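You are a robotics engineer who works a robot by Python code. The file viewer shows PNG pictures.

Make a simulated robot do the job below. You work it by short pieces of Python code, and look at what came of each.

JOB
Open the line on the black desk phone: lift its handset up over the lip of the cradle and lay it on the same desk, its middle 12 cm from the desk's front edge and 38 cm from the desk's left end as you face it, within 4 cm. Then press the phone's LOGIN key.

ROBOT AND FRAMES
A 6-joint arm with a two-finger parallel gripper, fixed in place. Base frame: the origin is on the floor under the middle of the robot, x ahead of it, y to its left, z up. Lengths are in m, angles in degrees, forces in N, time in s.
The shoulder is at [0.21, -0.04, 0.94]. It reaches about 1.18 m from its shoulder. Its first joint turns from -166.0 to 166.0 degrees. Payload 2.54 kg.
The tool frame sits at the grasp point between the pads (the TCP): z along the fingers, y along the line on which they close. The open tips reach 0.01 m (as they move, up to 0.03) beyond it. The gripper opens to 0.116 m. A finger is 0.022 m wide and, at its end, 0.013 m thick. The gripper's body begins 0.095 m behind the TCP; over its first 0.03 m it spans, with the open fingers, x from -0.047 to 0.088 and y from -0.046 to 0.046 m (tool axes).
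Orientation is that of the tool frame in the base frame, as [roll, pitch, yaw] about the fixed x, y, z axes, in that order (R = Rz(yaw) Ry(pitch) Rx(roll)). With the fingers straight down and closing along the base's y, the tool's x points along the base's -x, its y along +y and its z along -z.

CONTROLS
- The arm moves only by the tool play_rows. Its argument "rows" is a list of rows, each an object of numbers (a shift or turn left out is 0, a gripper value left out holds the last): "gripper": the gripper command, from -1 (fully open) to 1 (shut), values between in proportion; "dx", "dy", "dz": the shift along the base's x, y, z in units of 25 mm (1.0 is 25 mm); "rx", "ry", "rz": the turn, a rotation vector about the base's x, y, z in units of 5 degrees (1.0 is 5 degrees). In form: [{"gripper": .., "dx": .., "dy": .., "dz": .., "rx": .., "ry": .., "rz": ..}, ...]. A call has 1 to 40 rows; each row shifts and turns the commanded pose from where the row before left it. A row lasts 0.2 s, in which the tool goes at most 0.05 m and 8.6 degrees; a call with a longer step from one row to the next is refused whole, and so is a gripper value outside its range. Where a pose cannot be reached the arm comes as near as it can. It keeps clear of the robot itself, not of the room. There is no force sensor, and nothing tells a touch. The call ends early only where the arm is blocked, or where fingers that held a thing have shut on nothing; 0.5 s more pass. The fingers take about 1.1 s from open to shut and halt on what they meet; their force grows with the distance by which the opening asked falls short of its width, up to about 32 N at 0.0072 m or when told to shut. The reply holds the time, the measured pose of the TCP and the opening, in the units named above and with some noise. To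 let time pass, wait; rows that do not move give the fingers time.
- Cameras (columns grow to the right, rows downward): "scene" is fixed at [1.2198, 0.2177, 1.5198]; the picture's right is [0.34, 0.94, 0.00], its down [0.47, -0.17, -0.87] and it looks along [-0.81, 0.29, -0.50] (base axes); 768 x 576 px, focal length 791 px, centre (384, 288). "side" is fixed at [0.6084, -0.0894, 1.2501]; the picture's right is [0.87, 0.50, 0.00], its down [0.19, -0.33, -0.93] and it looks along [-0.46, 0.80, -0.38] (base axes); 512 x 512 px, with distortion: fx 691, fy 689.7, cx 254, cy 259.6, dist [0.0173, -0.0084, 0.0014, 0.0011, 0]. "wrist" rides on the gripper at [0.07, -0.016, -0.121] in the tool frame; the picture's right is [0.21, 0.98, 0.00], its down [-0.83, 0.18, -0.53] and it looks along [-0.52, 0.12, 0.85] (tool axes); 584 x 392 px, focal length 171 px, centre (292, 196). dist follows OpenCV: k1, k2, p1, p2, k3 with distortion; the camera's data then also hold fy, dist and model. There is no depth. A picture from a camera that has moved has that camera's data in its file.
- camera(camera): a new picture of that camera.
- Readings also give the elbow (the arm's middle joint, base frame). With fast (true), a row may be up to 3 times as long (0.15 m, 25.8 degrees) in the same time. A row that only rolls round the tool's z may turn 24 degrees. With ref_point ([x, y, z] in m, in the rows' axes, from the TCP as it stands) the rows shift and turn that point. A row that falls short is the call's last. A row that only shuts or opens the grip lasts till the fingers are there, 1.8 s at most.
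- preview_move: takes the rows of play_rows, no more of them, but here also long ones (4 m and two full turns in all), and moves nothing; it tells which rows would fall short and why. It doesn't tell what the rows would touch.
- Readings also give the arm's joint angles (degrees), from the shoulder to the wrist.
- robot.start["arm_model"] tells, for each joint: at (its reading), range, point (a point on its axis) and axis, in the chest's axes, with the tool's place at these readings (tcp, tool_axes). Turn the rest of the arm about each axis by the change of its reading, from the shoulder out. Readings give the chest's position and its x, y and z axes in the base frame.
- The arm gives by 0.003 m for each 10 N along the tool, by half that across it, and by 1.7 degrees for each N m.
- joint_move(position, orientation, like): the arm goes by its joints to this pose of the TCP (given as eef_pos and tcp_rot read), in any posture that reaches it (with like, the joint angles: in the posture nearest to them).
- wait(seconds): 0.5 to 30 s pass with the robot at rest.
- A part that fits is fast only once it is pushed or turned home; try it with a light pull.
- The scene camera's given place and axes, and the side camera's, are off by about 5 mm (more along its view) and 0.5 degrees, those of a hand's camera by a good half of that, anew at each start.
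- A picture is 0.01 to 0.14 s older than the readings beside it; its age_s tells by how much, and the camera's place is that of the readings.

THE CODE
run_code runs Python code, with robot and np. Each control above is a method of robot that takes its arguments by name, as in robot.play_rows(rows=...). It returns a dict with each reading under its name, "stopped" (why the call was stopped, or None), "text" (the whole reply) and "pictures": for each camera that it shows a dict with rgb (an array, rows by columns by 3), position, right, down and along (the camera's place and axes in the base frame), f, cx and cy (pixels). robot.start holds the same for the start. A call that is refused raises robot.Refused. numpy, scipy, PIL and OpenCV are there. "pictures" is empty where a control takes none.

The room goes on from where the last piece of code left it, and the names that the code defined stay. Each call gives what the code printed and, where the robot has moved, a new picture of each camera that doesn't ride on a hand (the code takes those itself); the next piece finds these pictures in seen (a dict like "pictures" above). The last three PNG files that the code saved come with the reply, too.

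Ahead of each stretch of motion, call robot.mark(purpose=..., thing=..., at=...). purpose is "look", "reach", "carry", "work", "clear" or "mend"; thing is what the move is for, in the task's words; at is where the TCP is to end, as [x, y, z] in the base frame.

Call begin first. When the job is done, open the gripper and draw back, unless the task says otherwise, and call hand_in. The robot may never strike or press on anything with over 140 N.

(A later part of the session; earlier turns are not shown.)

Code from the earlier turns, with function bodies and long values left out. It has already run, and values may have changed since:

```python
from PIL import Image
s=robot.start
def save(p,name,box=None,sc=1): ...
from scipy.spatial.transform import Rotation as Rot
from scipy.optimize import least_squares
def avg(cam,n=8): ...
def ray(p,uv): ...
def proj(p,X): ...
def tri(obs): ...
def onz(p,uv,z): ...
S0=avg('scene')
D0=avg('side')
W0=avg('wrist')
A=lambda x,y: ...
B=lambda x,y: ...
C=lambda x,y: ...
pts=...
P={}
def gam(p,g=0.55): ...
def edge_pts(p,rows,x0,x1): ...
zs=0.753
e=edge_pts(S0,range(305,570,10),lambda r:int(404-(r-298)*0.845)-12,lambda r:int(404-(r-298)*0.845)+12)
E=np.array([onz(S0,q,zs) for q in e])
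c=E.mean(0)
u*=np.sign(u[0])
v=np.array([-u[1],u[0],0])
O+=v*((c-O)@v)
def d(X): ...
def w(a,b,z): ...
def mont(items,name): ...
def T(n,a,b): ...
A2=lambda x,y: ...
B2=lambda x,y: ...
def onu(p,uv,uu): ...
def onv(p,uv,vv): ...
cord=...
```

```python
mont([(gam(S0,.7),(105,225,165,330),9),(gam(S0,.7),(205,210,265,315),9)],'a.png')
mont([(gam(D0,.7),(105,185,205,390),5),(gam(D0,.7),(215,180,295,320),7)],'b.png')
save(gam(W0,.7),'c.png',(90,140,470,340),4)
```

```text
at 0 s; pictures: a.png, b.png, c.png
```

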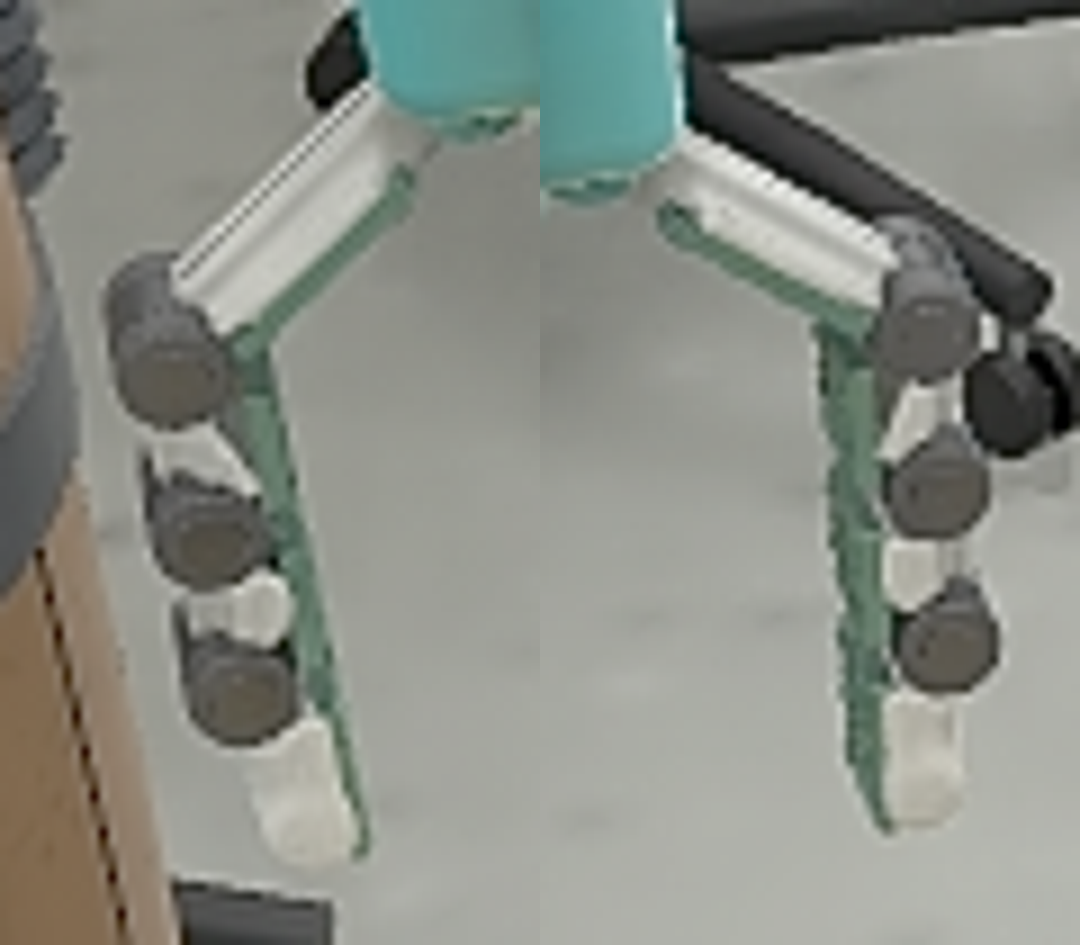

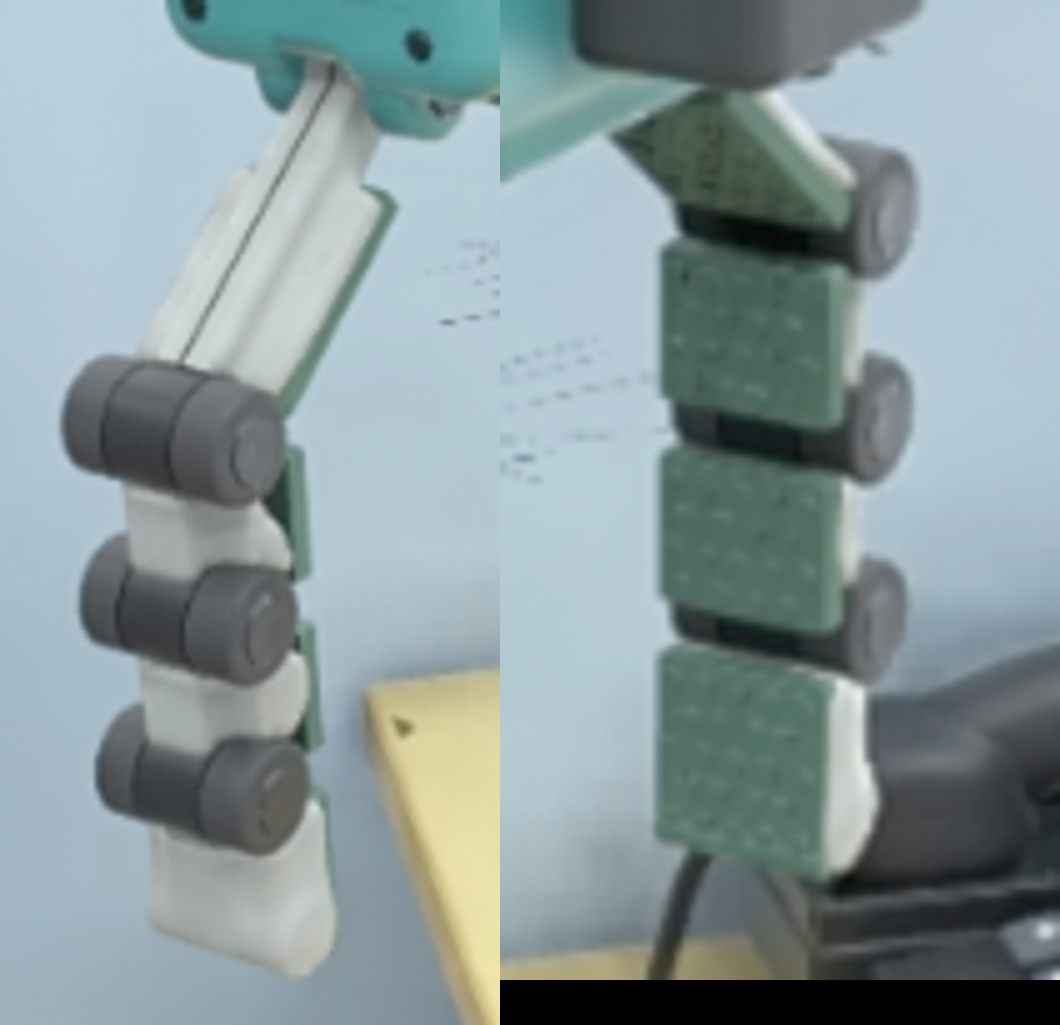

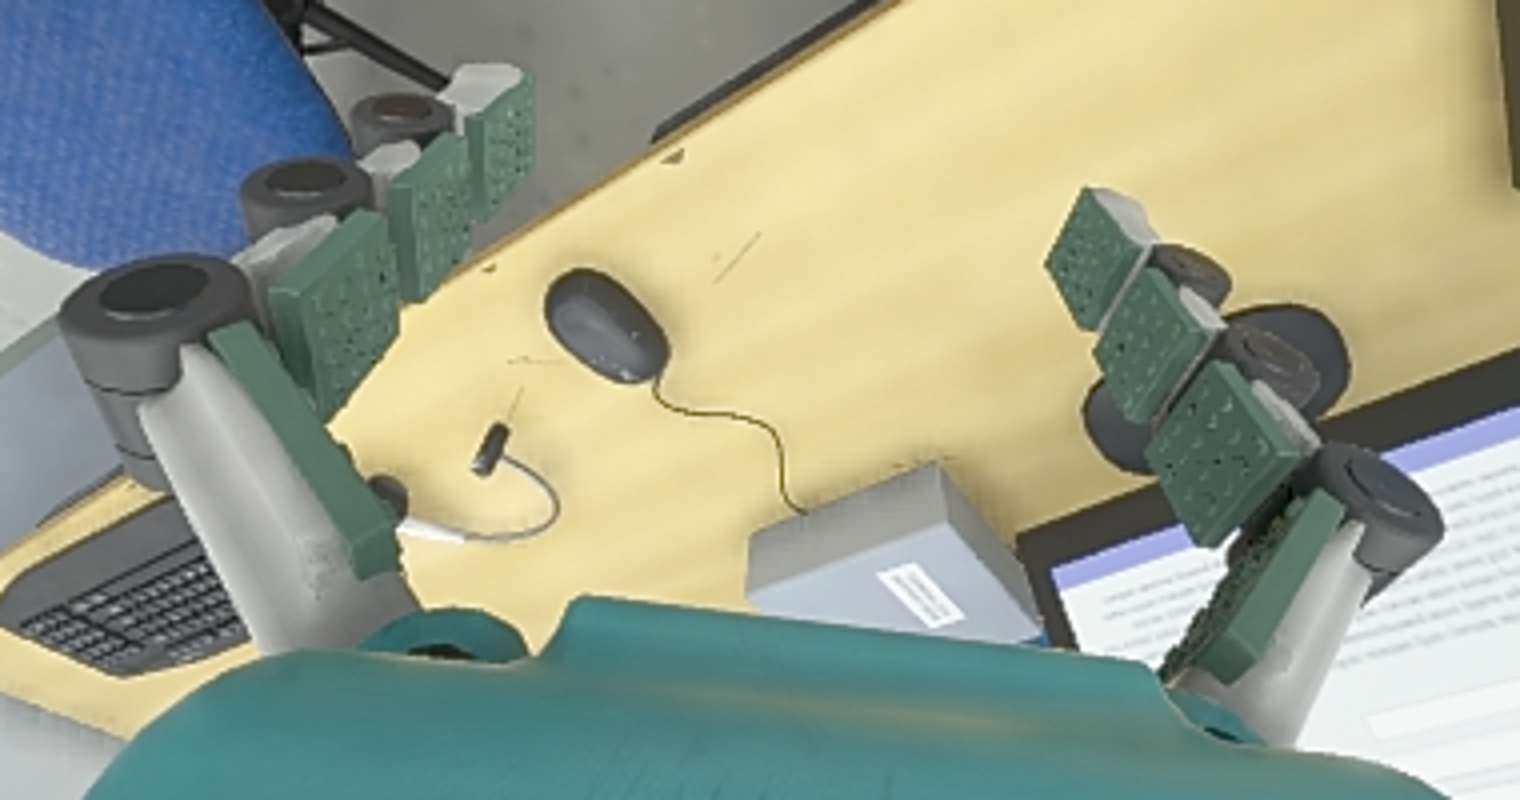

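```python
def state(n=6):
    rs=[robot.camera(camera='wrist') for _ in range(n)]
    if 'eef_pos' not in rs[0]: print(rs[0].keys()); return
    p=np.mean([r['eef_pos'] for r in rs],0);R=Rot.from_euler('xyz',[r['tcp_rot'] for r in rs],degrees=True).mean()
    return p,R,np.mean([r['opening'] for r in rs])
st0=state();print(st0[0],st0[1].as_euler('xyz',degrees=True),st0[2])
SL=lambda x,y:(105+x/9,225+y/9);SR=lambda x,y:(205+(x-540)/9,210+y/9)
DL=lambda x,y:(105+x/5,185+y/5);DR=lambda x,y:(215+(x-500)/7,180+y/7);WW=lambda x,y:(90+x/4,140+y/4)
# hand obs: (cam,pic,state,name,signx,signy,uv)
HO=[]
for n,q in zip('abc',[(176,375),(212,542),(246,699)]):HO.append(('scene',S0,st0,n,-1,-1,SL(*q)))
for n,q in zip('abc',[(928,329),(938,490),(947,647)]):HO.append(('scene',S0,st0,n,-1,1,SR(*q)))
for n,q in zip('abc',[(256,450),(268,629),(282,800)]):HO.append(('side',D0,st0,n,-1,-1,DL(*q)))
for n,q in zip('abc',[(892,213),(887,422),(882,624)]):HO.append(('side',D0,st0,n,-1,1,DR(*q)))
for n,q in zip('abc',[(154,287),(305,178),(402,107)]):HO.append(('wrist',W0,st0,n,1,-1,WW(*q)))
for n,q in zip('abc',[(1382,487),(1272,352),(1190,265)]):HO.append(('wrist',W0,st0,n,1,1,WW(*q)))
HO+= [('side',D0,st0,'tip',-1,1,DR(820,879)),('side',D0,st0,'tip',1,1,DR(654,838)),('wrist',W0,st0,'tip',1,1,WW(1085,187)),('wrist',W0,st0,'tip',-1,1,WW(1044,263)),
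('wrist',W0,st0,'tip',1,-1,WW(535,73)),('wrist',W0,st0,'tip',-1,-1,WW(534,166)),('scene',S0,st0,'tip',-1,-1,SL(369,856)),('scene',S0,st0,'tip',-1,1,SR(880,832))]
for i in range(6):
    X,e=tri([(S0,HO[i][-1]),(D0,HO[i+6][-1])]);print(st0[1].inv().apply(X-st0[0]),e)
WO=[]
for k,(a,b) in pts.items():WO+=[('scene',S0,k,a),('side',D0,k,b)]
C2=lambda x,y:(450+x/6,20+y/6)
for k,q in {'FRT':(124,614),'FRB':(76,603),'BRT':(230,1067),'BRB':(110,998),'LED':(660,887),'d1':(718,755),'d2':(720,835),'d3':(282,1007),'d4':(270,935),'rel':(303,600),'k1':(697,652),'k3':(513,733),'k#':(492,553),'f11':(402,812),'f12':(290,857),'f41':(375,637),'f42':(258,693)}.items():WO.append(('wrist',W0,k,C2(*q)))
WO.append(('wrist',W0,'chip',C(718,235)))
for i,(a,b) in enumerate([((230,171),(955,183)),((513,247),(1240,216)),((100,309),(840,362))]):
    WO+=[('scene',S0,'wall%d'%i,(545+a[0]/10,105+a[1]/10)),('side',D0,'wall%d'%i,(322+(b[0]-700)/10,50+b[1]/10))]
WO+=[('scene',S0,'wall3',(437,246)),('side',D0,'wall3',(212.5,246.5)),('scene',S0,'chip2',(150+82/2,200+703/2)),('wrist',W0,'chip2',WW(676,157))]
def cor(p,x):
    q=dict(p);M=np.stack([p['right'],p['down'],p['along']],1)
    q['position']=p['position']+M@x[:3];M=M@Rot.from_rotvec(x[3:]).as_matrix()
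    q['right'],q['down'],q['along']=M.T;return q
CAM=['scene','side','wrist']
H0={'a':[.012,.07,-.06],'b':[.012,.07,-.038],'c':[.012,.07,-.015],'tip':[.011,.058,.01]}
def BA(verbose=True):
    global CC,PW,PH
    wn=sorted({o[2] for o in WO});hn=sorted({o[3] for o in HO})
    x0=np.concatenate([np.zeros(18)]+[tri([(o[1],o[3]) for o in WO if o[2]==k])[0] for k in wn]+[H0[k] for k in hn])
    sg=np.array([.004,.004,.008,.007,.007,.007]*2+[.002,.002,.004,.004,.004,.004])
    def un(x):
        return {c:x[6*i:6*i+6] for i,c in enumerate(CAM)},{k:x[18+3*i:21+3*i] for i,k in enumerate(wn)},{k:x[18+3*len(wn)+3*i:21+3*len(wn)+3*i] for i,k in enumerate(hn)}
    def f(x):
        cc,pw,ph=un(x);r=[x[:18]/sg]
        for c,p,k,uv in WO:r.append((proj(cor(p,cc[c]),pw[k])[0]-uv)/.5)
        for c,p,st,k,sx,sy,uv in HO:r.append((proj(cor(p,cc[c]),st[0]+st[1].apply(ph[k]*[sx,sy,1]))[0]-uv)/.5)
        return np.concatenate(r)
    so=least_squares(f,x0,loss='soft_l1',x_scale=.001);CC,PW,PH=un(so.x)
    r=so.fun[18:].reshape(-1,2)*.5;print('rms',np.sqrt((r**2).mean()))
    for o,e in zip([(o[0],o[2]) for o in WO]+[(o[0],o[3]) for o in HO],r):
        if np.abs(e).max()>1:print('big',o,e)
    print(CC);print(PH)
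    if verbose:
        for k in PW:print(k,d(PW[k]))
BA()
```

```text
dict_keys(['stopped', 'text', 'taken', 'pictures'])
Traceback (most recent call last):
  File "code7", line 7, in <module>
    st0=state();print(st0[0],st0[1].as_euler('xyz',degrees=True),st0[2])
                      ~~~^^^
TypeError: 'NoneType' object is not subscriptable
at 0 s; pictures: none, as the robot has not moved
```

```python
_p=s['pictures']['wrist'];_R=Rot.from_euler('xyz',s['tcp_rot'],degrees=True)
camT=_R.inv().apply(_p['position']-s['eef_pos']);camR=_R.inv()*Rot.from_matrix(np.stack([_p['right'],_p['down'],_p['along']],1))
print(camT,camR.as_matrix().T)
def state(p):
    R=Rot.from_matrix(np.stack([p['right'],p['down'],p['along']],1))*camR.inv()
    return p['position']-R.apply(camT),R
st0=state(W0);print(st0[0],st0[1].as_euler('xyz',degrees=True))
SL=lambda x,y:(105+x/9,225+y/9);SR=lambda x,y:(205+(x-540)/9,210+y/9)
DL=lambda x,y:(105+x/5,185+y/5);DR=lambda x,y:(215+(x-500)/7,180+y/7);WW=lambda x,y:(90+x/4,140+y/4)
HO=[]
for n,q in zip('abc',[(176,375),(212,542),(246,699)]):HO.append(('scene',S0,st0,n,-1,-1,SL(*q)))
for n,q in zip('abc',[(928,329),(938,490),(947,647)]):HO.append(('scene',S0,st0,n,-1,1,SR(*q)))
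for n,q in zip('abc',[(256,450),(268,629),(282,800)]):HO.append(('side',D0,st0,n,-1,-1,DL(*q)))
for n,q in zip('abc',[(892,213),(887,422),(882,624)]):HO.append(('side',D0,st0,n,-1,1,DR(*q)))
for n,q in zip('abc',[(154,287),(305,178),(402,107)]):HO.append(('wrist',W0,st0,n,1,-1,WW(*q)))
for n,q in zip('abc',[(1382,487),(1272,352),(1190,265)]):HO.append(('wrist',W0,st0,n,1,1,WW(*q)))
HO+= [('side',D0,st0,'tip',-1,1,DR(820,879)),('side',D0,st0,'tip',1,1,DR(654,838)),('wrist',W0,st0,'tip',1,1,WW(1085,187)),('wrist',W0,st0,'tip',-1,1,WW(1044,263)),
('wrist',W0,st0,'tip',1,-1,WW(535,73)),('wrist',W0,st0,'tip',-1,-1,WW(534,166)),('scene',S0,st0,'tip',-1,-1,SL(369,856)),('scene',S0,st0,'tip',-1,1,SR(880,832))]
for i in range(6):
    X,e=tri([(S0,HO[i][-1]),(D0,HO[i+6][-1])]);print(st0[1].inv().apply(X-st0[0]),e)
WO=[]
for k,(a,b) in pts.items():WO+=[('scene',S0,k,a),('side',D0,k,b)]
C2=lambda x,y:(450+x/6,20+y/6)
for k,q in {'FRT':(124,614),'FRB':(76,603),'BRT':(230,1067),'BRB':(110,998),'LED':(660,887),'d1':(718,755),'d2':(720,835),'d3':(282,1007),'d4':(270,935),'rel':(303,600),'k1':(697,652),'k3':(513,733),'k#':(492,553),'f11':(402,812),'f12':(290,857),'f41':(375,637),'f42':(258,693)}.items():WO.append(('wrist',W0,k,C2(*q)))
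WO.append(('wrist',W0,'chip',C(718,235)))
for i,(a,b) in enumerate([((230,171),(955,183)),((513,247),(1240,216)),((100,309),(840,362))]):
    WO+=[('scene',S0,'wall%d'%i,(545+a[0]/10,105+a[1]/10)),('side',D0,'wall%d'%i,(322+(b[0]-700)/10,50+b[1]/10))]
WO+=[('scene',S0,'wall3',(437,246)),('side',D0,'wall3',(212.5,246.5)),('scene',S0,'chip2',(150+82/2,200+703/2)),('wrist',W0,'chip2',WW(676,157))]
def cor(p,x):
    q=dict(p);M=np.stack([p['right'],p['down'],p['along']],1)
    q['position']=p['position']+M@x[:3];M=M@Rot.from_rotvec(x[3:]).as_matrix()
    q['right'],q['down'],q['along']=M.T;return q
CAM=['scene','side','wrist']
H0={'a':[.012,.07,-.06],'b':[.012,.07,-.038],'c':[.012,.07,-.015],'tip':[.011,.058,.01]}
def BA(verbose=True):
    global CC,PW,PH
    wn=sorted({o[2] for o in WO});hn=sorted({o[3] for o in HO})
    x0=np.concatenate([np.zeros(18)]+[tri([(o[1],o[3]) for o in WO if o[2]==k])[0] for k in wn]+[H0[k] for k in hn])
    sg=np.array([.004,.004,.008,.007,.007,.007]*2+[.002,.002,.004,.004,.004,.004])
    def un(x):
        return {c:x[6*i:6*i+6] for i,c in enumerate(CAM)},{k:x[18+3*i:21+3*i] for i,k in enumerate(wn)},{k:x[18+3*len(wn)+3*i:21+3*len(wn)+3*i] for i,k in enumerate(hn)}
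    def f(x):
        cc,pw,ph=un(x);r=[x[:18]/sg];ch={}
        def g(c,p):
            if id(p) not in ch: ch[id(p)]=cor(p,cc[c])
            return ch[id(p)]
        for c,p,k,uv in WO:r.append((proj(g(c,p),pw[k])[0]-uv)/.5)
        for c,p,st,k,sx,sy,uv in HO:r.append((proj(g(c,p),st[0]+st[1].apply(ph[k]*[sx,sy,1]))[0]-uv)/.5)
        return np.concatenate(r)
    so=least_squares(f,x0,loss='soft_l1',x_scale=.001,max_nfev=30);CC,PW,PH=un(so.x)
    r=so.fun[18:].reshape(-1,2)*.5;print('rms',np.sqrt((r**2).mean()))
    for o,e in zip([(o[0],o[2]) for o in WO]+[(o[0],o[3]) for o in HO],r):
        if np.abs(e).max()>1:print('big',o,e)
    print(CC);print(PH)
    if verbose:
        for k in PW:print(k,d(PW[k]))
BA()
```

```text
[ 0.0701 -0.0159 -0.1201] [[ 0.2136  0.9769 -0.0004]
 [-0.8263  0.1805 -0.5335]
 [-0.5211  0.1142  0.8458]]
[0.3578 0.286  1.021 ] [-180.     0.  -179.9]
[-0.0118 -0.0775 -0.0663] [0.0001, 0.0001]
[-0.0116 -0.0769 -0.0419] [0.0004, 0.0004]
[-0.0118 -0.0763 -0.0181] [0.0003, 0.0003]
[-0.0116  0.0654 -0.0667] [0.0003, 0.0003]
[-0.0117  0.0646 -0.0426] [0.0002, 0.0002]
[-0.0118  0.0638 -0.0186] [0.0001, 0.0001]
rms 0.20081955644604713
{'scene': array([ 0.0025, -0.0009, -0.0004, -0.0035,  0.0041,  0.0039]), 'side': array([ 0.0036,  0.0007,  0.0046, -0.0004, -0.    ,  0.0017]), 'wrist': array([ 0.0003,  0.0006,  0.0013, -0.0005, -0.0003, -0.0053])}
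{'a': array([ 0.0123,  0.0716, -0.0636]), 'b': array([ 0.0123,  0.0711, -0.0395]), 'c': array([ 0.0122,  0.0703, -0.0154]), 'tip': array([0.0108, 0.0587, 0.0121])}
BRB [0.2173 0.3188 0.7509]
BRT [0.2162 0.3196 0.8031]
FRB [0.215  0.131  0.7507]
FRT [0.2155 0.1308 0.7707]
LED [0.0908 0.31   0.8052]
chip [0.3944 0.0098 0.7474]
chip2 [0.6633 0.009  0.748 ]
corner [-0.009   0.0071  0.745 ]
d1 [0.074  0.2686 0.7985]
d2 [0.0753 0.2984 0.8041]
d3 [0.1992 0.298  0.8031]
d4 [0.1978 0.2684 0.7967]
f11 [0.1598 0.2365 0.7977]
f12 [0.1912 0.236  0.7971]
f41 [0.1595 0.1728 0.7864]
f42 [0.1916 0.173  0.7864]
k# [0.1282 0.1634 0.7843]
k1 [0.0833 0.2247 0.7964]
k3 [0.1291 0.225  0.796 ]
rel [0.1758 0.1501 0.7823]
wall0 [-0.0139  0.2751  1.126 ]
wall1 [-0.0116  0.3199  1.1204]
wall2 [-0.013   0.2577  1.1013]
wall3 [-0.0174  0.0662  0.8648]
at 0 s; pictures: none, as the robot has not moved
```

```python
Sc=cor(S0,CC['scene']);Dc=cor(D0,CC['side']);Wc=cor(W0,CC['wrist'])
zs=0.7475
E=np.array([onz(Sc,q,zs) for q in e_] if 'e_' in dir() else [onz(Sc,q,zs) for q in edge_pts(S0,range(305,570,10),lambda r:int(404-(r-298)*0.845)-12,lambda r:int(404-(r-298)*0.845)+12)])
c=E.mean(0);u=np.linalg.svd(E-c)[2][0];u*=np.sign(u[0]);u[2]=0;v=np.array([-u[1],u[0],0]);print(np.degrees(np.arctan2(u[1],u[0])))
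O=(onz(Sc,A(172,188),zs)+onz(Dc,DL(364,688),zs))/2;O[2]=0;O+=v*((c-O)@v);print(O)
for k in PW:print(k,d(PW[k]))
def T(n,a,b):
    X,e=tri([(Sc,a),(Dc,b)]);print(n,d(X),e);return X
T('cradle FR top',A2(80,285),B2(165,435));T('body BL top',A2(965,420),B2(1143,247))
T('handle centre',A2(590,222),B2(650,195));T('bend1',A2(425,182),B2(475,210));T('bend2',A2(745,255),B2(825,172));T('crease1',A2(295,185),B2(350,240));T('crease2',A2(835,315),B2(945,200))
for uu in(0.03,0.035,0.04):
    print(uu,onu(Sc,A2(600,150),uu),onu(Sc,A2(580,288),uu),onu(Dc,B2(640,113),uu),onu(Dc,B2(650,263),uu),'ends',onu(Sc,A2(140,220),uu),onu(Sc,A2(1022,350),uu),onu(Dc,B2(1100,230),uu))
R0=Rot.from_matrix(np.stack([-v,-u,[0,0,-1]],1))
def Rh(tilt,yaw=0,pitch=0):
    return Rot.from_rotvec([0,0,np.radians(yaw)])*Rot.from_rotvec(v*np.radians(tilt))*Rot.from_rotvec(u*np.radians(pitch))*R0
print(Rh(25).apply([0,0,1])@u,Rh(25).as_euler('xyz',degrees=True))
def mkrows(p0,R0_,ps,Rs,gs=None):
    rows=[]
    for i,(p,R) in enumerate(zip(ps,Rs)):
        dp=(p-p0)/.025;dr=np.degrees((R*R0_.inv()).as_rotvec())/5
        r=dict(zip(['dx','dy','dz','rx','ry','rz'],map(float,[*dp,*dr])))
        if gs is not None and gs[i] is not None:r['gripper']=float(gs[i])
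        rows.append(r);p0,R0_=p,R
    return rows
from math import comb
def path(p0,Ra,ctrl,Rb,n,rspan=(0,1)):
    t=np.arange(1,n+1)/n;sm=lambda t:t*t*(3-2*t);tt=sm(t)
    cp=np.array([p0]+list(ctrl));m=len(cp)-1
    ps=[sum(comb(m,i)*x**i*(1-x)**(m-i)*cp[i] for i in range(m+1)) for x in tt]
    rv=(Rb*Ra.inv()).as_rotvec()
    Rs=[Rot.from_rotvec(rv*sm(np.clip((x-rspan[0])/(rspan[1]-rspan[0]),0,1)))*Ra for x in t]
    return ps,Rs
```

```text
-45.0863532559952
[0.0231 0.699  0.    ]
BRB [0.2205 0.3128 0.7509]
BRT [0.2194 0.3135 0.8031]
FRB [0.2197 0.125  0.7507]
FRT [0.2202 0.1248 0.7707]
LED [0.094  0.303  0.8052]
chip [0.4001 0.0052 0.7474]
chip2 [0.6689 0.0065 0.748 ]
corner [-0.0033 -0.0007  0.745 ]
d1 [0.0775 0.2614 0.7985]
d2 [0.0786 0.2913 0.8041]
d3 [0.2026 0.2919 0.8031]
d4 [0.2013 0.2622 0.7967]
f11 [0.1636 0.23   0.7977]
f12 [0.1951 0.2298 0.7971]
f41 [0.1638 0.1663 0.7864]
f42 [0.1959 0.1668 0.7864]
k# [0.1326 0.1566 0.7843]
k1 [0.0873 0.2176 0.7964]
k3 [0.133  0.2183 0.796 ]
rel [0.1803 0.1438 0.7823]
wall0 [-0.0104  0.2673  1.126 ]
wall1 [-0.0084  0.312   1.1204]
wall2 [-0.0094  0.2499  1.1013]
wall3 [-0.0122  0.0583  0.8648]
cradle FR top [0.062  0.1152 0.7841] [0.0004, 0.0004]
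body BL top [0.0672 0.3114 0.8038] [0.001, 0.001]
handle centre [0.0352 0.2209 0.8114] [0.0007, 0.0007]
bend1 [0.0369 0.1842 0.8131] [0.0006, 0.0006]
bend2 [0.039  0.2559 0.814 ] [0.0008, 0.0008]
crease1 [0.0441 0.1572 0.8113] [0.001, 0.001]
crease2 [0.0471 0.2781 0.8091] [0.001, 0.001]
0.03 [0.03   0.2203 0.8272] [0.03   0.2188 0.7919] [0.03   0.2205 0.8261] [0.03   0.2237 0.7934] ends [0.03   0.1174 0.7833] [0.03   0.3146 0.8015] [0.03   0.3206 0.7893]
0.035 [0.035  0.2215 0.8302] [0.035 0.22  0.795] [0.035  0.2186 0.8284] [0.035  0.2218 0.7958] ends [0.035  0.1191 0.7865] [0.035  0.3155 0.8046] [0.035  0.3182 0.7917]
0.04 [0.04   0.2228 0.8332] [0.04   0.2213 0.7982] [0.04   0.2167 0.8306] [0.04   0.2199 0.7982] ends [0.04   0.1208 0.7897] [0.04   0.3163 0.8077] [0.04   0.3157 0.7942]
-0.4226182617406995 [ 155.        0.     -135.0864]
at 0 s; pictures: none, as the robot has not moved
```

```python
Hc=w(0.029,0.218,0.809);Rg=Rh(20);ax=Rg.apply([0,0,1])
pre=Hc-ax*0.085
G=lambda o:1-2*o/0.116
ps,Rs=path(st0[0],st0[1],[w(0.30,0.08,1.04),pre-ax*0.10],Rg,22) if False else path(st0[0],st0[1],[w(0.32,0.08,1.03),pre-ax*0.11,pre],Rg,22,(0,.85))
rows=mkrows(st0[0],st0[1],ps,Rs,[G(0.044)]*22)
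pv=robot.preview_move(rows=rows);print(pv['text'])
print(max(np.linalg.norm([r['dx'],r['dy'],r['dz']]) for r in rows)*.025,d(pre))
```

```text
every row is in reach
0.04501338208138395 [0.0581 0.218  0.8889]
at 0 s; pictures: scene, side
```

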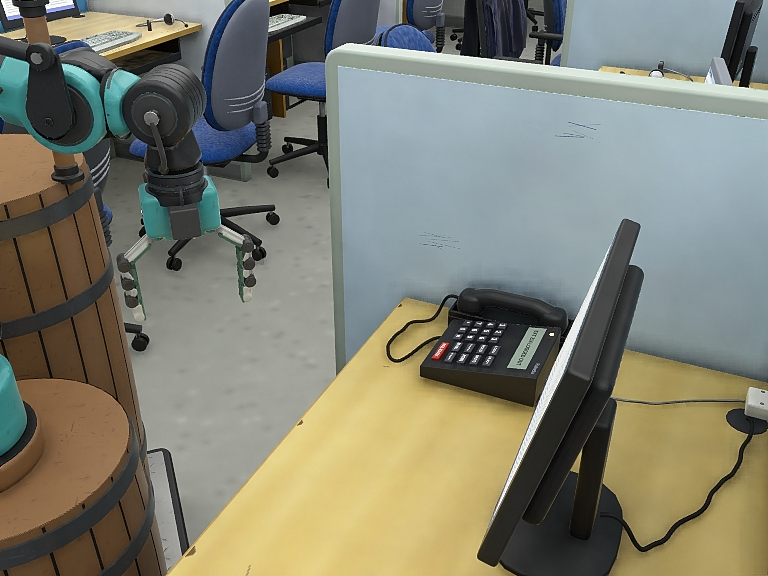

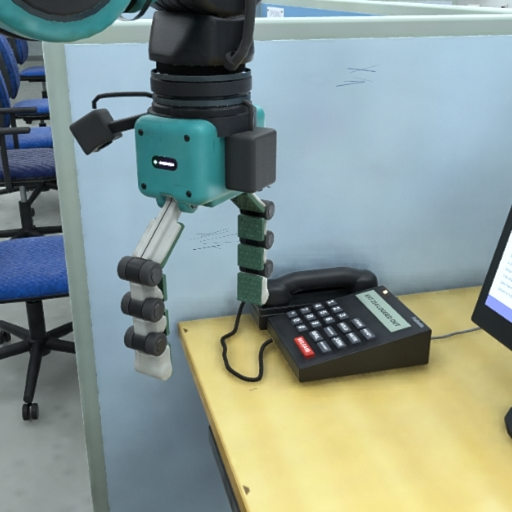

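```python
robot.mark(purpose='reach',thing='handset',at=(Hc-ax*0.02).tolist())
r=robot.play_rows(rows=rows);print(r['text'])
cur=(pre.copy(),Rg)
S1=avg('scene');D1=avg('side');W1=avg('wrist');st1=state(W1);print(d(st1[0]),d(pre),np.degrees((st1[1]*Rg.inv()).as_rotvec()))
save(gam(W1,.7),'a.png',None,2.6)
save(gam(S1,.7),'b.png',(440,190,590,390),5)
save(gam(D1,.7),'c.png',(230,150,430,370),5)
```

```text
t: 5.5
eef_pos: [0.2186, 0.8115, 0.8889]
tcp_rot: [160.1, 0.0, -135.3]
opening: 0.0438
joint angles: [-85.2, 45.6, 0.0, 109.1, 15.4, 77.0, 38.7]
elbow: [0.237, 0.2793, 1.2482]
joints allow a turn about the tool's z of: [130.0, -210.0]
chest position: [0.2107, 0.0019, 0.939]
chest axes: [[1.0, 0.0, -0.0005], [0.0, 1.0, -0.0021], [0.0005, 0.0021, 1.0]]
[0.0597 0.2175 0.8908] [0.0581 0.218  0.8889] [ 0.0685 -0.1916 -0.1556]
at 6 s; pictures: scene, side, a.png, b.png, c.png
```

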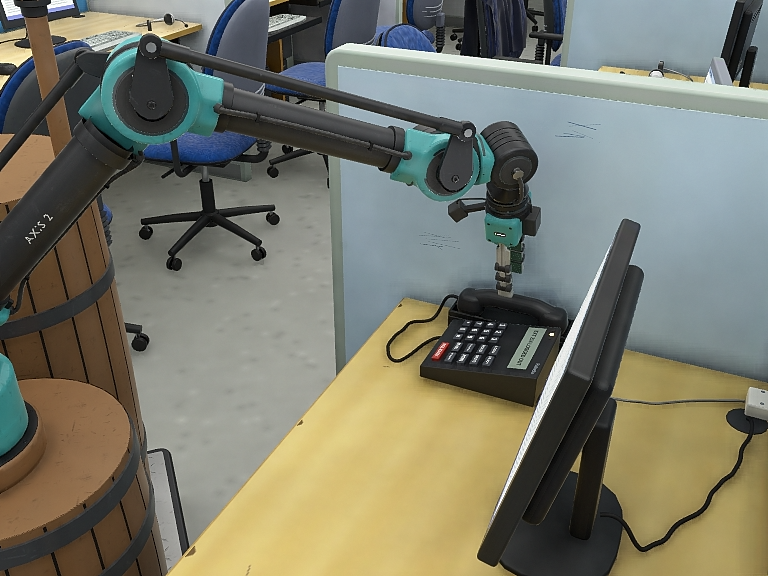

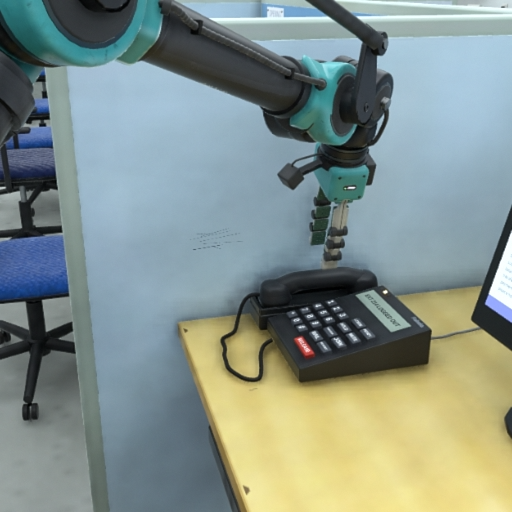

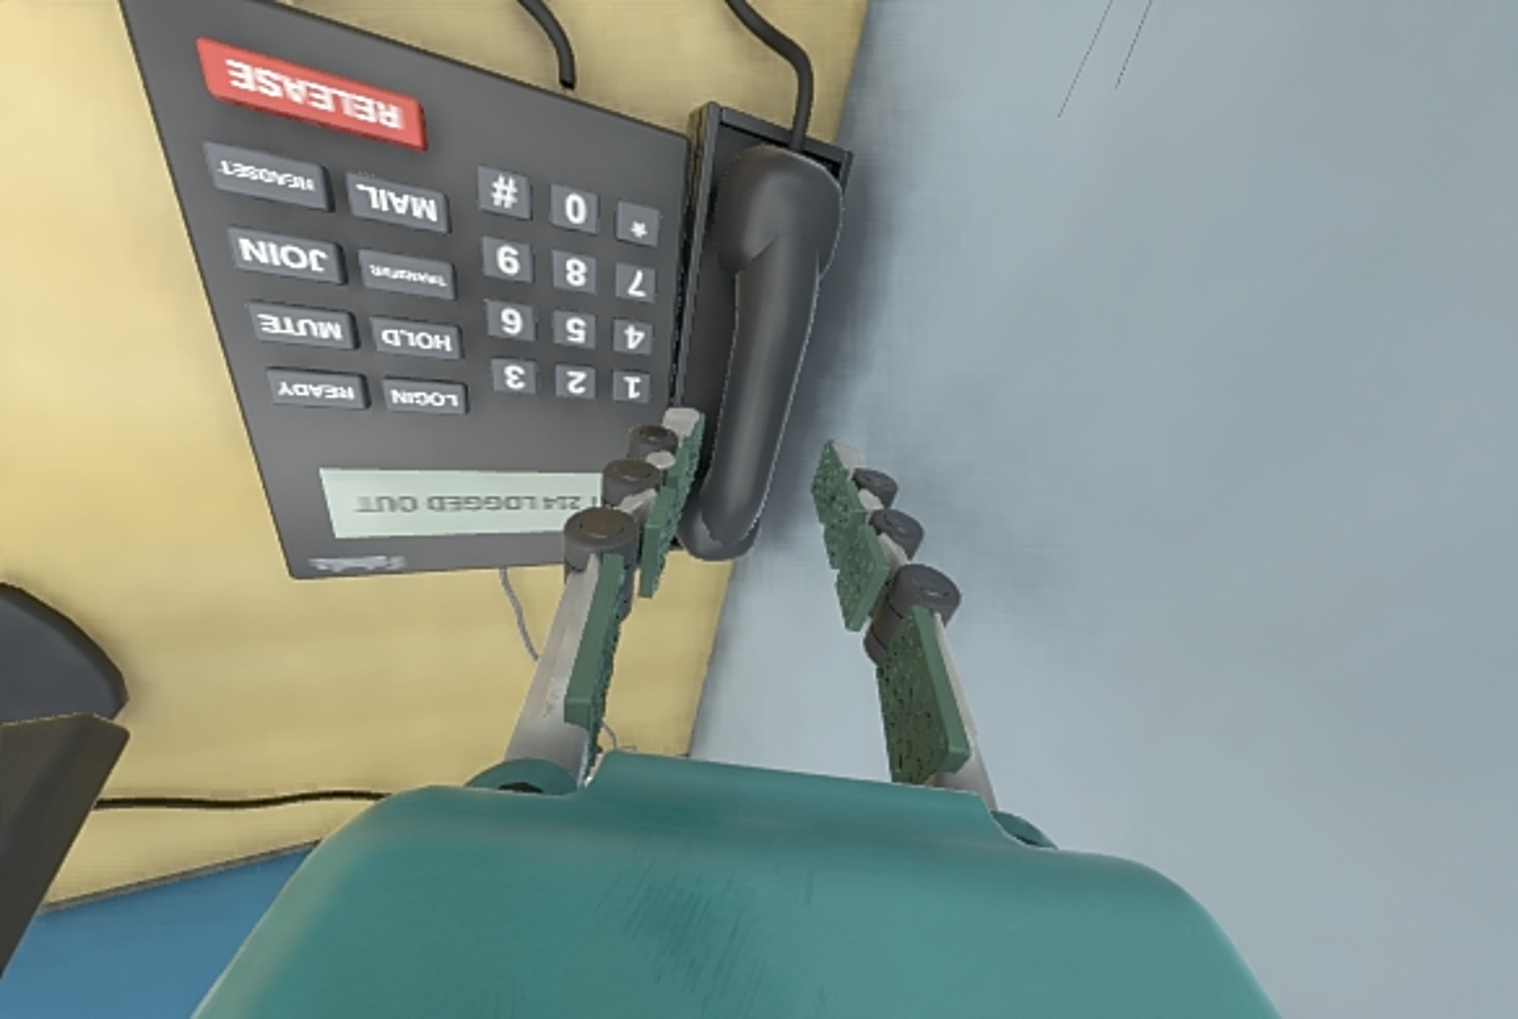

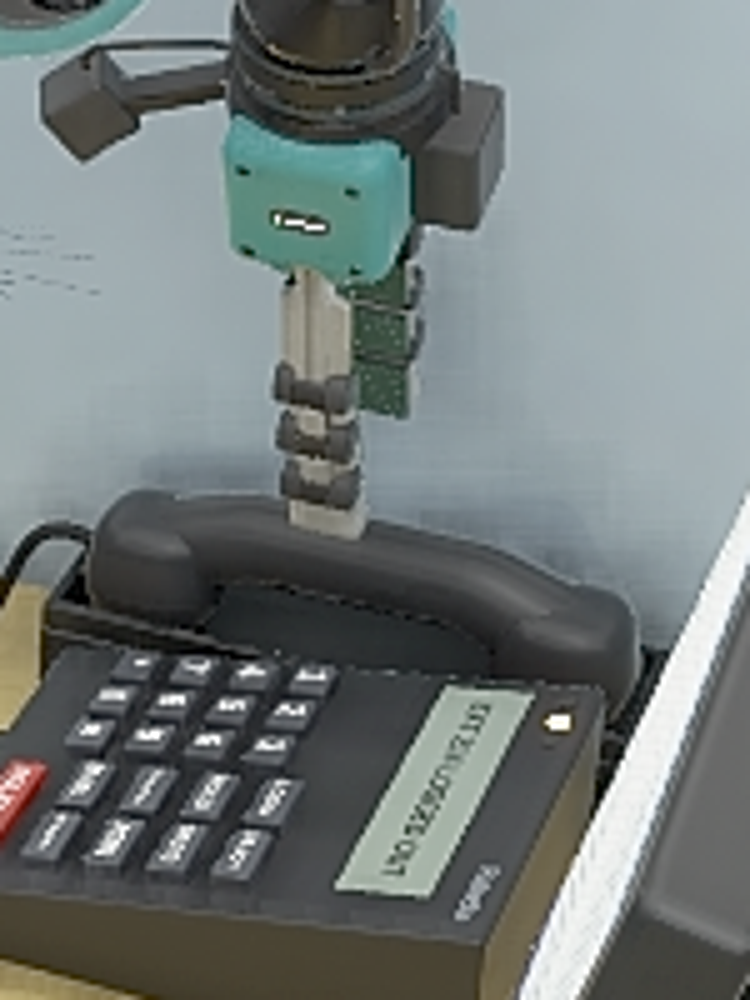

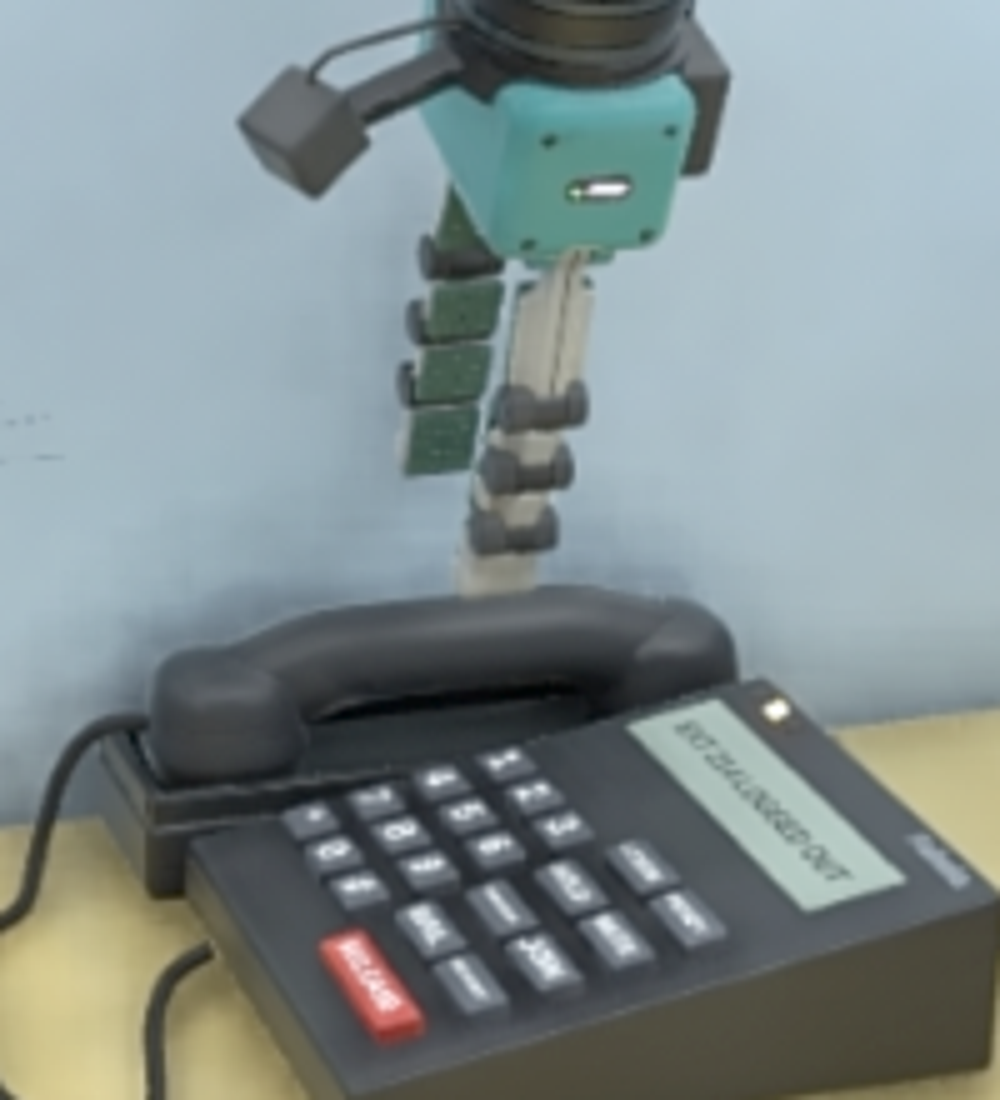

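```python
for i in range(3):
    q=robot.camera(camera='wrist')['pictures']['wrist'];print(d(state(q)[0]))
print(d(r['eef_pos']),d(state(r['pictures']['wrist'])[0]) if 'wrist' in r['pictures'] else r['pictures'].keys())
save(gam(W1,.7),'a.png',(205,140,385,260),8)
save(gam(W1,.7),'b.png',(65,0,345,230),5)
```

```text
[0.0597 0.2175 0.8908]
[0.0597 0.2175 0.8908]
[0.0597 0.2175 0.8908]
[0.0583 0.2179 0.8889] dict_keys([])
at 6 s; pictures: a.png, b.png
```

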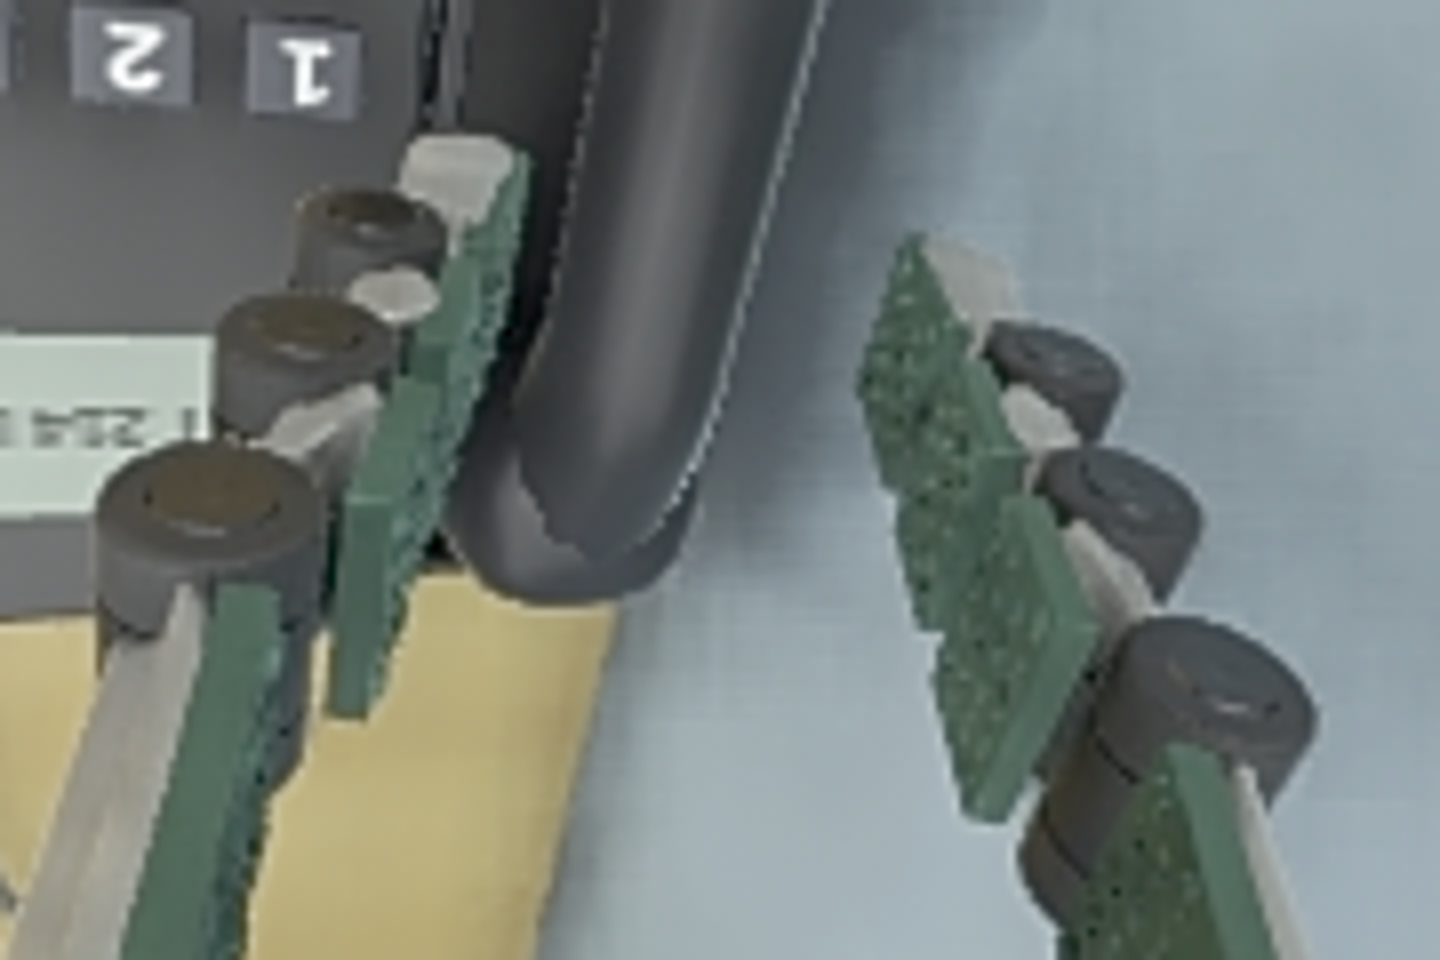

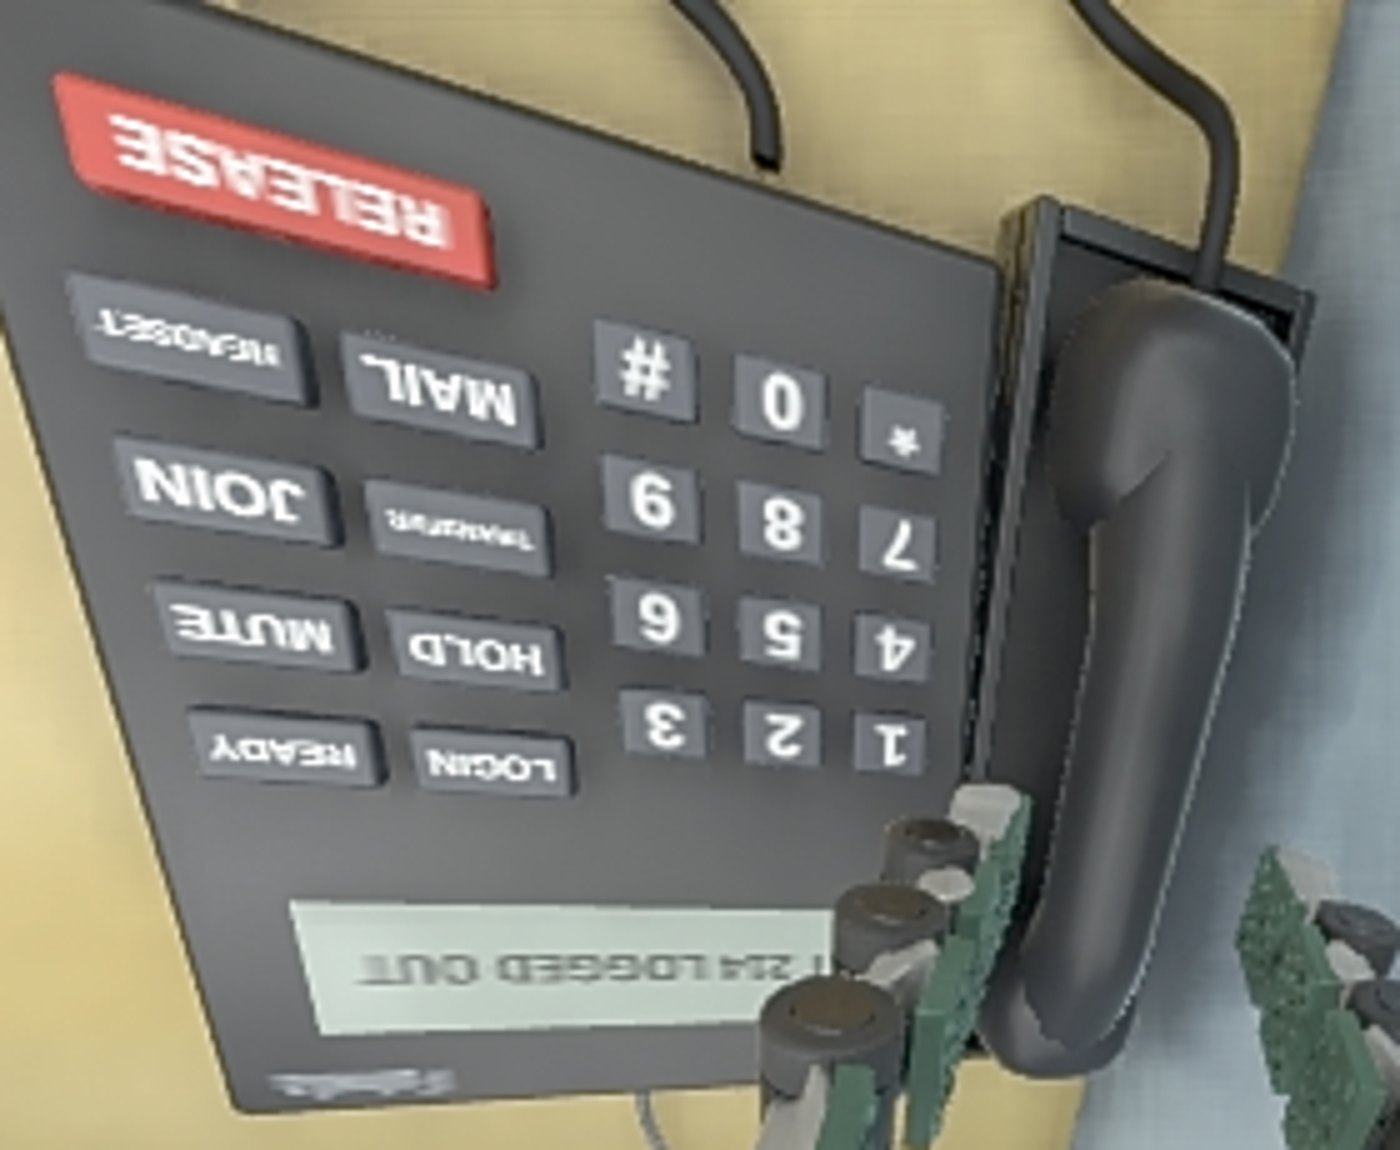

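```python
Wa=lambda x,y:(205+x/8,140+y/8);Wb=lambda x,y:(65+x/5,y/5)
for k,q in {'BRT':(232,1114),'d3':(322,1035),'d4':(290,901),'rel':(281,183),'k1':(891,744),'k3':(665,725),'k#':(646,369),'f11':(492,767),'f12':(284,750),'f41':(440,392),'f42':(189,340),'crFR':(1045,196),'FLT':(999,266)}.items():WO.append(('wrist',W1,k,Wb(*q)))
Sb=lambda x,y:(440+x/5,190+y/5);Db=lambda x,y:(230+x/5,150+y/5)
WO+=[('scene',S0,'crFR',A2(77,287)),('side',D1,'crFR',Db(151,798)),('scene',S0,'FLT',A2(108,352)),('side',D0,'FLT',B2(226,507)),('wrist',W0,'FLT',C2(724,317))]
H0.update({'a1':[.012,.035,-.045],'b1':[.012,.035,-.02],'c1':[.012,.035,0],'tip1':[.011,.022,.03],'sc1':[.016,.046,-.14],'sc2':[.016,.046,-.105]})
for n,q in zip(['a1','b1','c1'],[(211,487),(308,323),(370,210)]):HO.append(('wrist',W1,st1,n,1,-1,Wa(*q)))
for n,q in zip(['a1','b1','c1'],[(1222,684),(1125,488),(1058,355)]):HO.append(('wrist',W1,st1,n,1,1,Wa(*q)))
HO+=[('wrist',W1,st1,'tip1',1,-1,Wa(532,153)),('wrist',W1,st1,'tip1',1,1,Wa(905,233)),('wrist',W1,st1,'tip1',-1,1,Wa(854,385)),
('side',D1,st1,'tip1',1,1,Db(406,476)),('side',D1,st1,'tip1',-1,1,Db(470,470)),('scene',S1,st1,'tip1',-1,1,Sb(409,419))]
HO+=[('side',D1,st1,'sc1',1,-1,Db(548,141)),('side',D1,st1,'sc1',-1,-1,Db(671,131)),('side',D1,st1,'sc2',1,-1,Db(528,245)),('side',D1,st1,'sc2',-1,-1,Db(647,235)),
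('scene',S1,st1,'sc1',1,-1,Sb(240,171)),('scene',S1,st1,'sc1',-1,-1,Sb(352,192)),('scene',S1,st1,'sc2',1,-1,Sb(247,252)),('scene',S1,st1,'sc2',-1,-1,Sb(356,271))]
Dm=lambda x,y:(50+(x-665)/2.5,y/2.5)
HO+=[('side',D0,st0,'sc1',1,-1,Dm(891,330)),('side',D0,st0,'sc1',-1,-1,Dm(1007,345)),('side',D0,st0,'sc2',1,-1,DL(193,8)),('side',D0,st0,'sc2',-1,-1,DL(418,45))]
BA()
Sc=cor(S0,CC['scene']);Dc=cor(D0,CC['side']);Wc=cor(W1,CC['wrist'])
# tangent lines to the handle's section in (u,z)
L=[(Sc,A2(600,150)),(Sc,A2(580,288)),(Dc,B2(640,113)),(Dc,B2(650,263)),(Wc,Wa(603,5)),(Wc,Wa(824,5)),(Wc,Wa(575,170)),(Wc,Wa(760,230))]
def tang(x):
    out=[]
    for p,q in L:
        o,dd=ray(p,q);o=d(o)[[0,2]];dd=np.array([dd@u,dd[2]]);dd/=np.linalg.norm(dd);n=np.array([-dd[1],dd[0]])
        out.append(abs((x[:2]-o)@n)-np.hypot(x[2]*n[0],x[3]*n[1]))
    return np.array(out)*1000
so=least_squares(tang,[.029,.809,.015,.015]);print(so.x,so.fun)
print('cradle FL',d(onz(Wc,Wb(1316,293),PW['crFR'][2])),'desk left',d(onz(Wc,Wb(1340,20),zs)),d(onz(Wc,Wa(545,930),zs)))
for sy in(1,-1):print('tip',d(st1[0]+st1[1].apply(PH['tip1']*[0,sy,1])))
print('ends',d(onz(Wc,Wb(1185,282),.795)),d(onz(Wc,Wa(565,606),.805)))
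```

```text
rms 0.2834594673972924
big ('scene', 'BRT') [-1.0666 -0.5465]
big ('wrist', 'a1') [ 0.0846 -1.6355]
{'scene': array([ 0.0013, -0.0001, -0.0015, -0.0014,  0.0055,  0.0022]), 'side': array([0.0011, 0.002 , 0.0053, 0.0036, 0.0043, 0.0004]), 'wrist': array([-0.0002,  0.001 ,  0.0009, -0.0027,  0.0021, -0.0014])}
{'a': array([ 0.0119,  0.0719, -0.0641]), 'a1': array([ 0.0116,  0.0362, -0.0445]), 'b': array([ 0.0119,  0.0713, -0.0401]), 'b1': array([ 0.0117,  0.0355, -0.0203]), 'c': array([ 0.0118,  0.0704, -0.016 ]), 'c1': array([0.0112, 0.0354, 0.0047]), 'sc1': array([ 0.0171,  0.0429, -0.1412]), 'sc2': array([ 0.017 ,  0.0429, -0.1072]), 'tip': array([0.0108, 0.0586, 0.011 ]), 'tip1': array([0.0107, 0.0223, 0.0299])}
BRB [0.2216 0.3138 0.7547]
BRT [0.2226 0.3133 0.8081]
FLT [0.0701 0.1265 0.7754]
FRB [0.2206 0.1262 0.7541]
FRT [0.2211 0.126  0.7739]
LED [0.0957 0.304  0.8092]
chip [0.4002 0.0063 0.7499]
chip2 [0.6686 0.0073 0.7492]
corner [-0.0004  0.0016  0.7497]
crFR [0.0653 0.1156 0.7886]
d1 [0.0792 0.2626 0.8025]
d2 [0.0802 0.2924 0.8081]
d3 [0.2036 0.293  0.8066]
d4 [0.2035 0.2631 0.8011]
f11 [0.165  0.2311 0.8014]
f12 [0.1968 0.2307 0.801 ]
f41 [0.1651 0.1679 0.79  ]
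f42 [0.1971 0.1681 0.7898]
k# [0.1337 0.1579 0.7878]
k1 [0.0881 0.2192 0.7999]
k3 [0.134  0.2197 0.7994]
rel [0.1818 0.1449 0.786 ]
wall0 [-0.0081  0.2679  1.1294]
wall1 [-0.0061  0.3127  1.1239]
wall2 [-0.0072  0.2506  1.1047]
wall3 [-0.0096  0.06    0.8688]
[0.0346 0.8153 0.0152 0.0147] [ 0.2022 -0.0175 -0.1713  0.0163  0.1285  0.3027 -0.1233 -0.3377]
cradle FL [0.0046 0.1153 0.7886] desk left [-0.0055  0.0627  0.7475] [-0.0079  0.5051  0.7475]
tip [0.0286 0.2177 0.8703]
tip [0.0705 0.2176 0.8552]
ends [0.037  0.1216 0.795 ] [0.033  0.3205 0.805 ]
at 6 s; pictures: none, as the robot has not moved
```

```python
def go(ctrl,Rb,n,gs=None,rspan=(0,1),extra=[],preview=False):
    global cur
    ps,Rs=path(cur[0],cur[1],ctrl,Rb,n,rspan);rows=mkrows(cur[0],cur[1],ps,Rs,gs)+extra
    if preview: print(robot.preview_move(rows=rows)['text']);return rows
    r=robot.play_rows(rows=rows);print(r['text'],r['stopped']);cur=(ps[-1].copy(),Rs[-1]);print('cmd',d(cur[0]),'is',d(r['eef_pos']));return r
dv=lambda a,b,z:a*u+b*v+np.array([0,0,z])
grasp=pre+dv(-0.0188,0.003,-0.0578)
robot.mark(purpose='reach',thing='handset',at=grasp.tolist())
r=go([pre+ax*0.025+dv(.002,.003,-.0007),grasp],Rg,7,extra=[{'gripper':1}])
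S2=avg('scene',4);D2=avg('side',4);W2=avg('wrist',4);st2=state(W2);print(d(st2[0]))
save(gam(W2,.7),'a.png',None,2.6)
mont([(gam(S2,.7),(440,220,590,390),5),(gam(D2,.7),(240,190,400,360),5)],'b.png')
```

```text
t: 8.1
eef_pos: [0.2081, 0.8252, 0.8316]
tcp_rot: [160.2, 0.1, -135.4]
opening: 0.0365
joint angles: [-86.0, 50.6, 0.0, 113.6, 15.2, 76.9, 39.6]
elbow: [0.234, 0.3026, 1.2228]
joints allow a turn about the tool's z of: [130.0, -210.0]
chest position: [0.2108, 0.0021, 0.939]
chest axes: [[1.0, 0.0, -0.0005], [0.0, 1.0, -0.0022], [0.0005, 0.0022, 1.0]] None
cmd [0.0393 0.221  0.8311] is [0.0412 0.2201 0.8316]
[0.0407 0.2187 0.833 ]
at 8 s; pictures: scene, side, a.png, b.png
```

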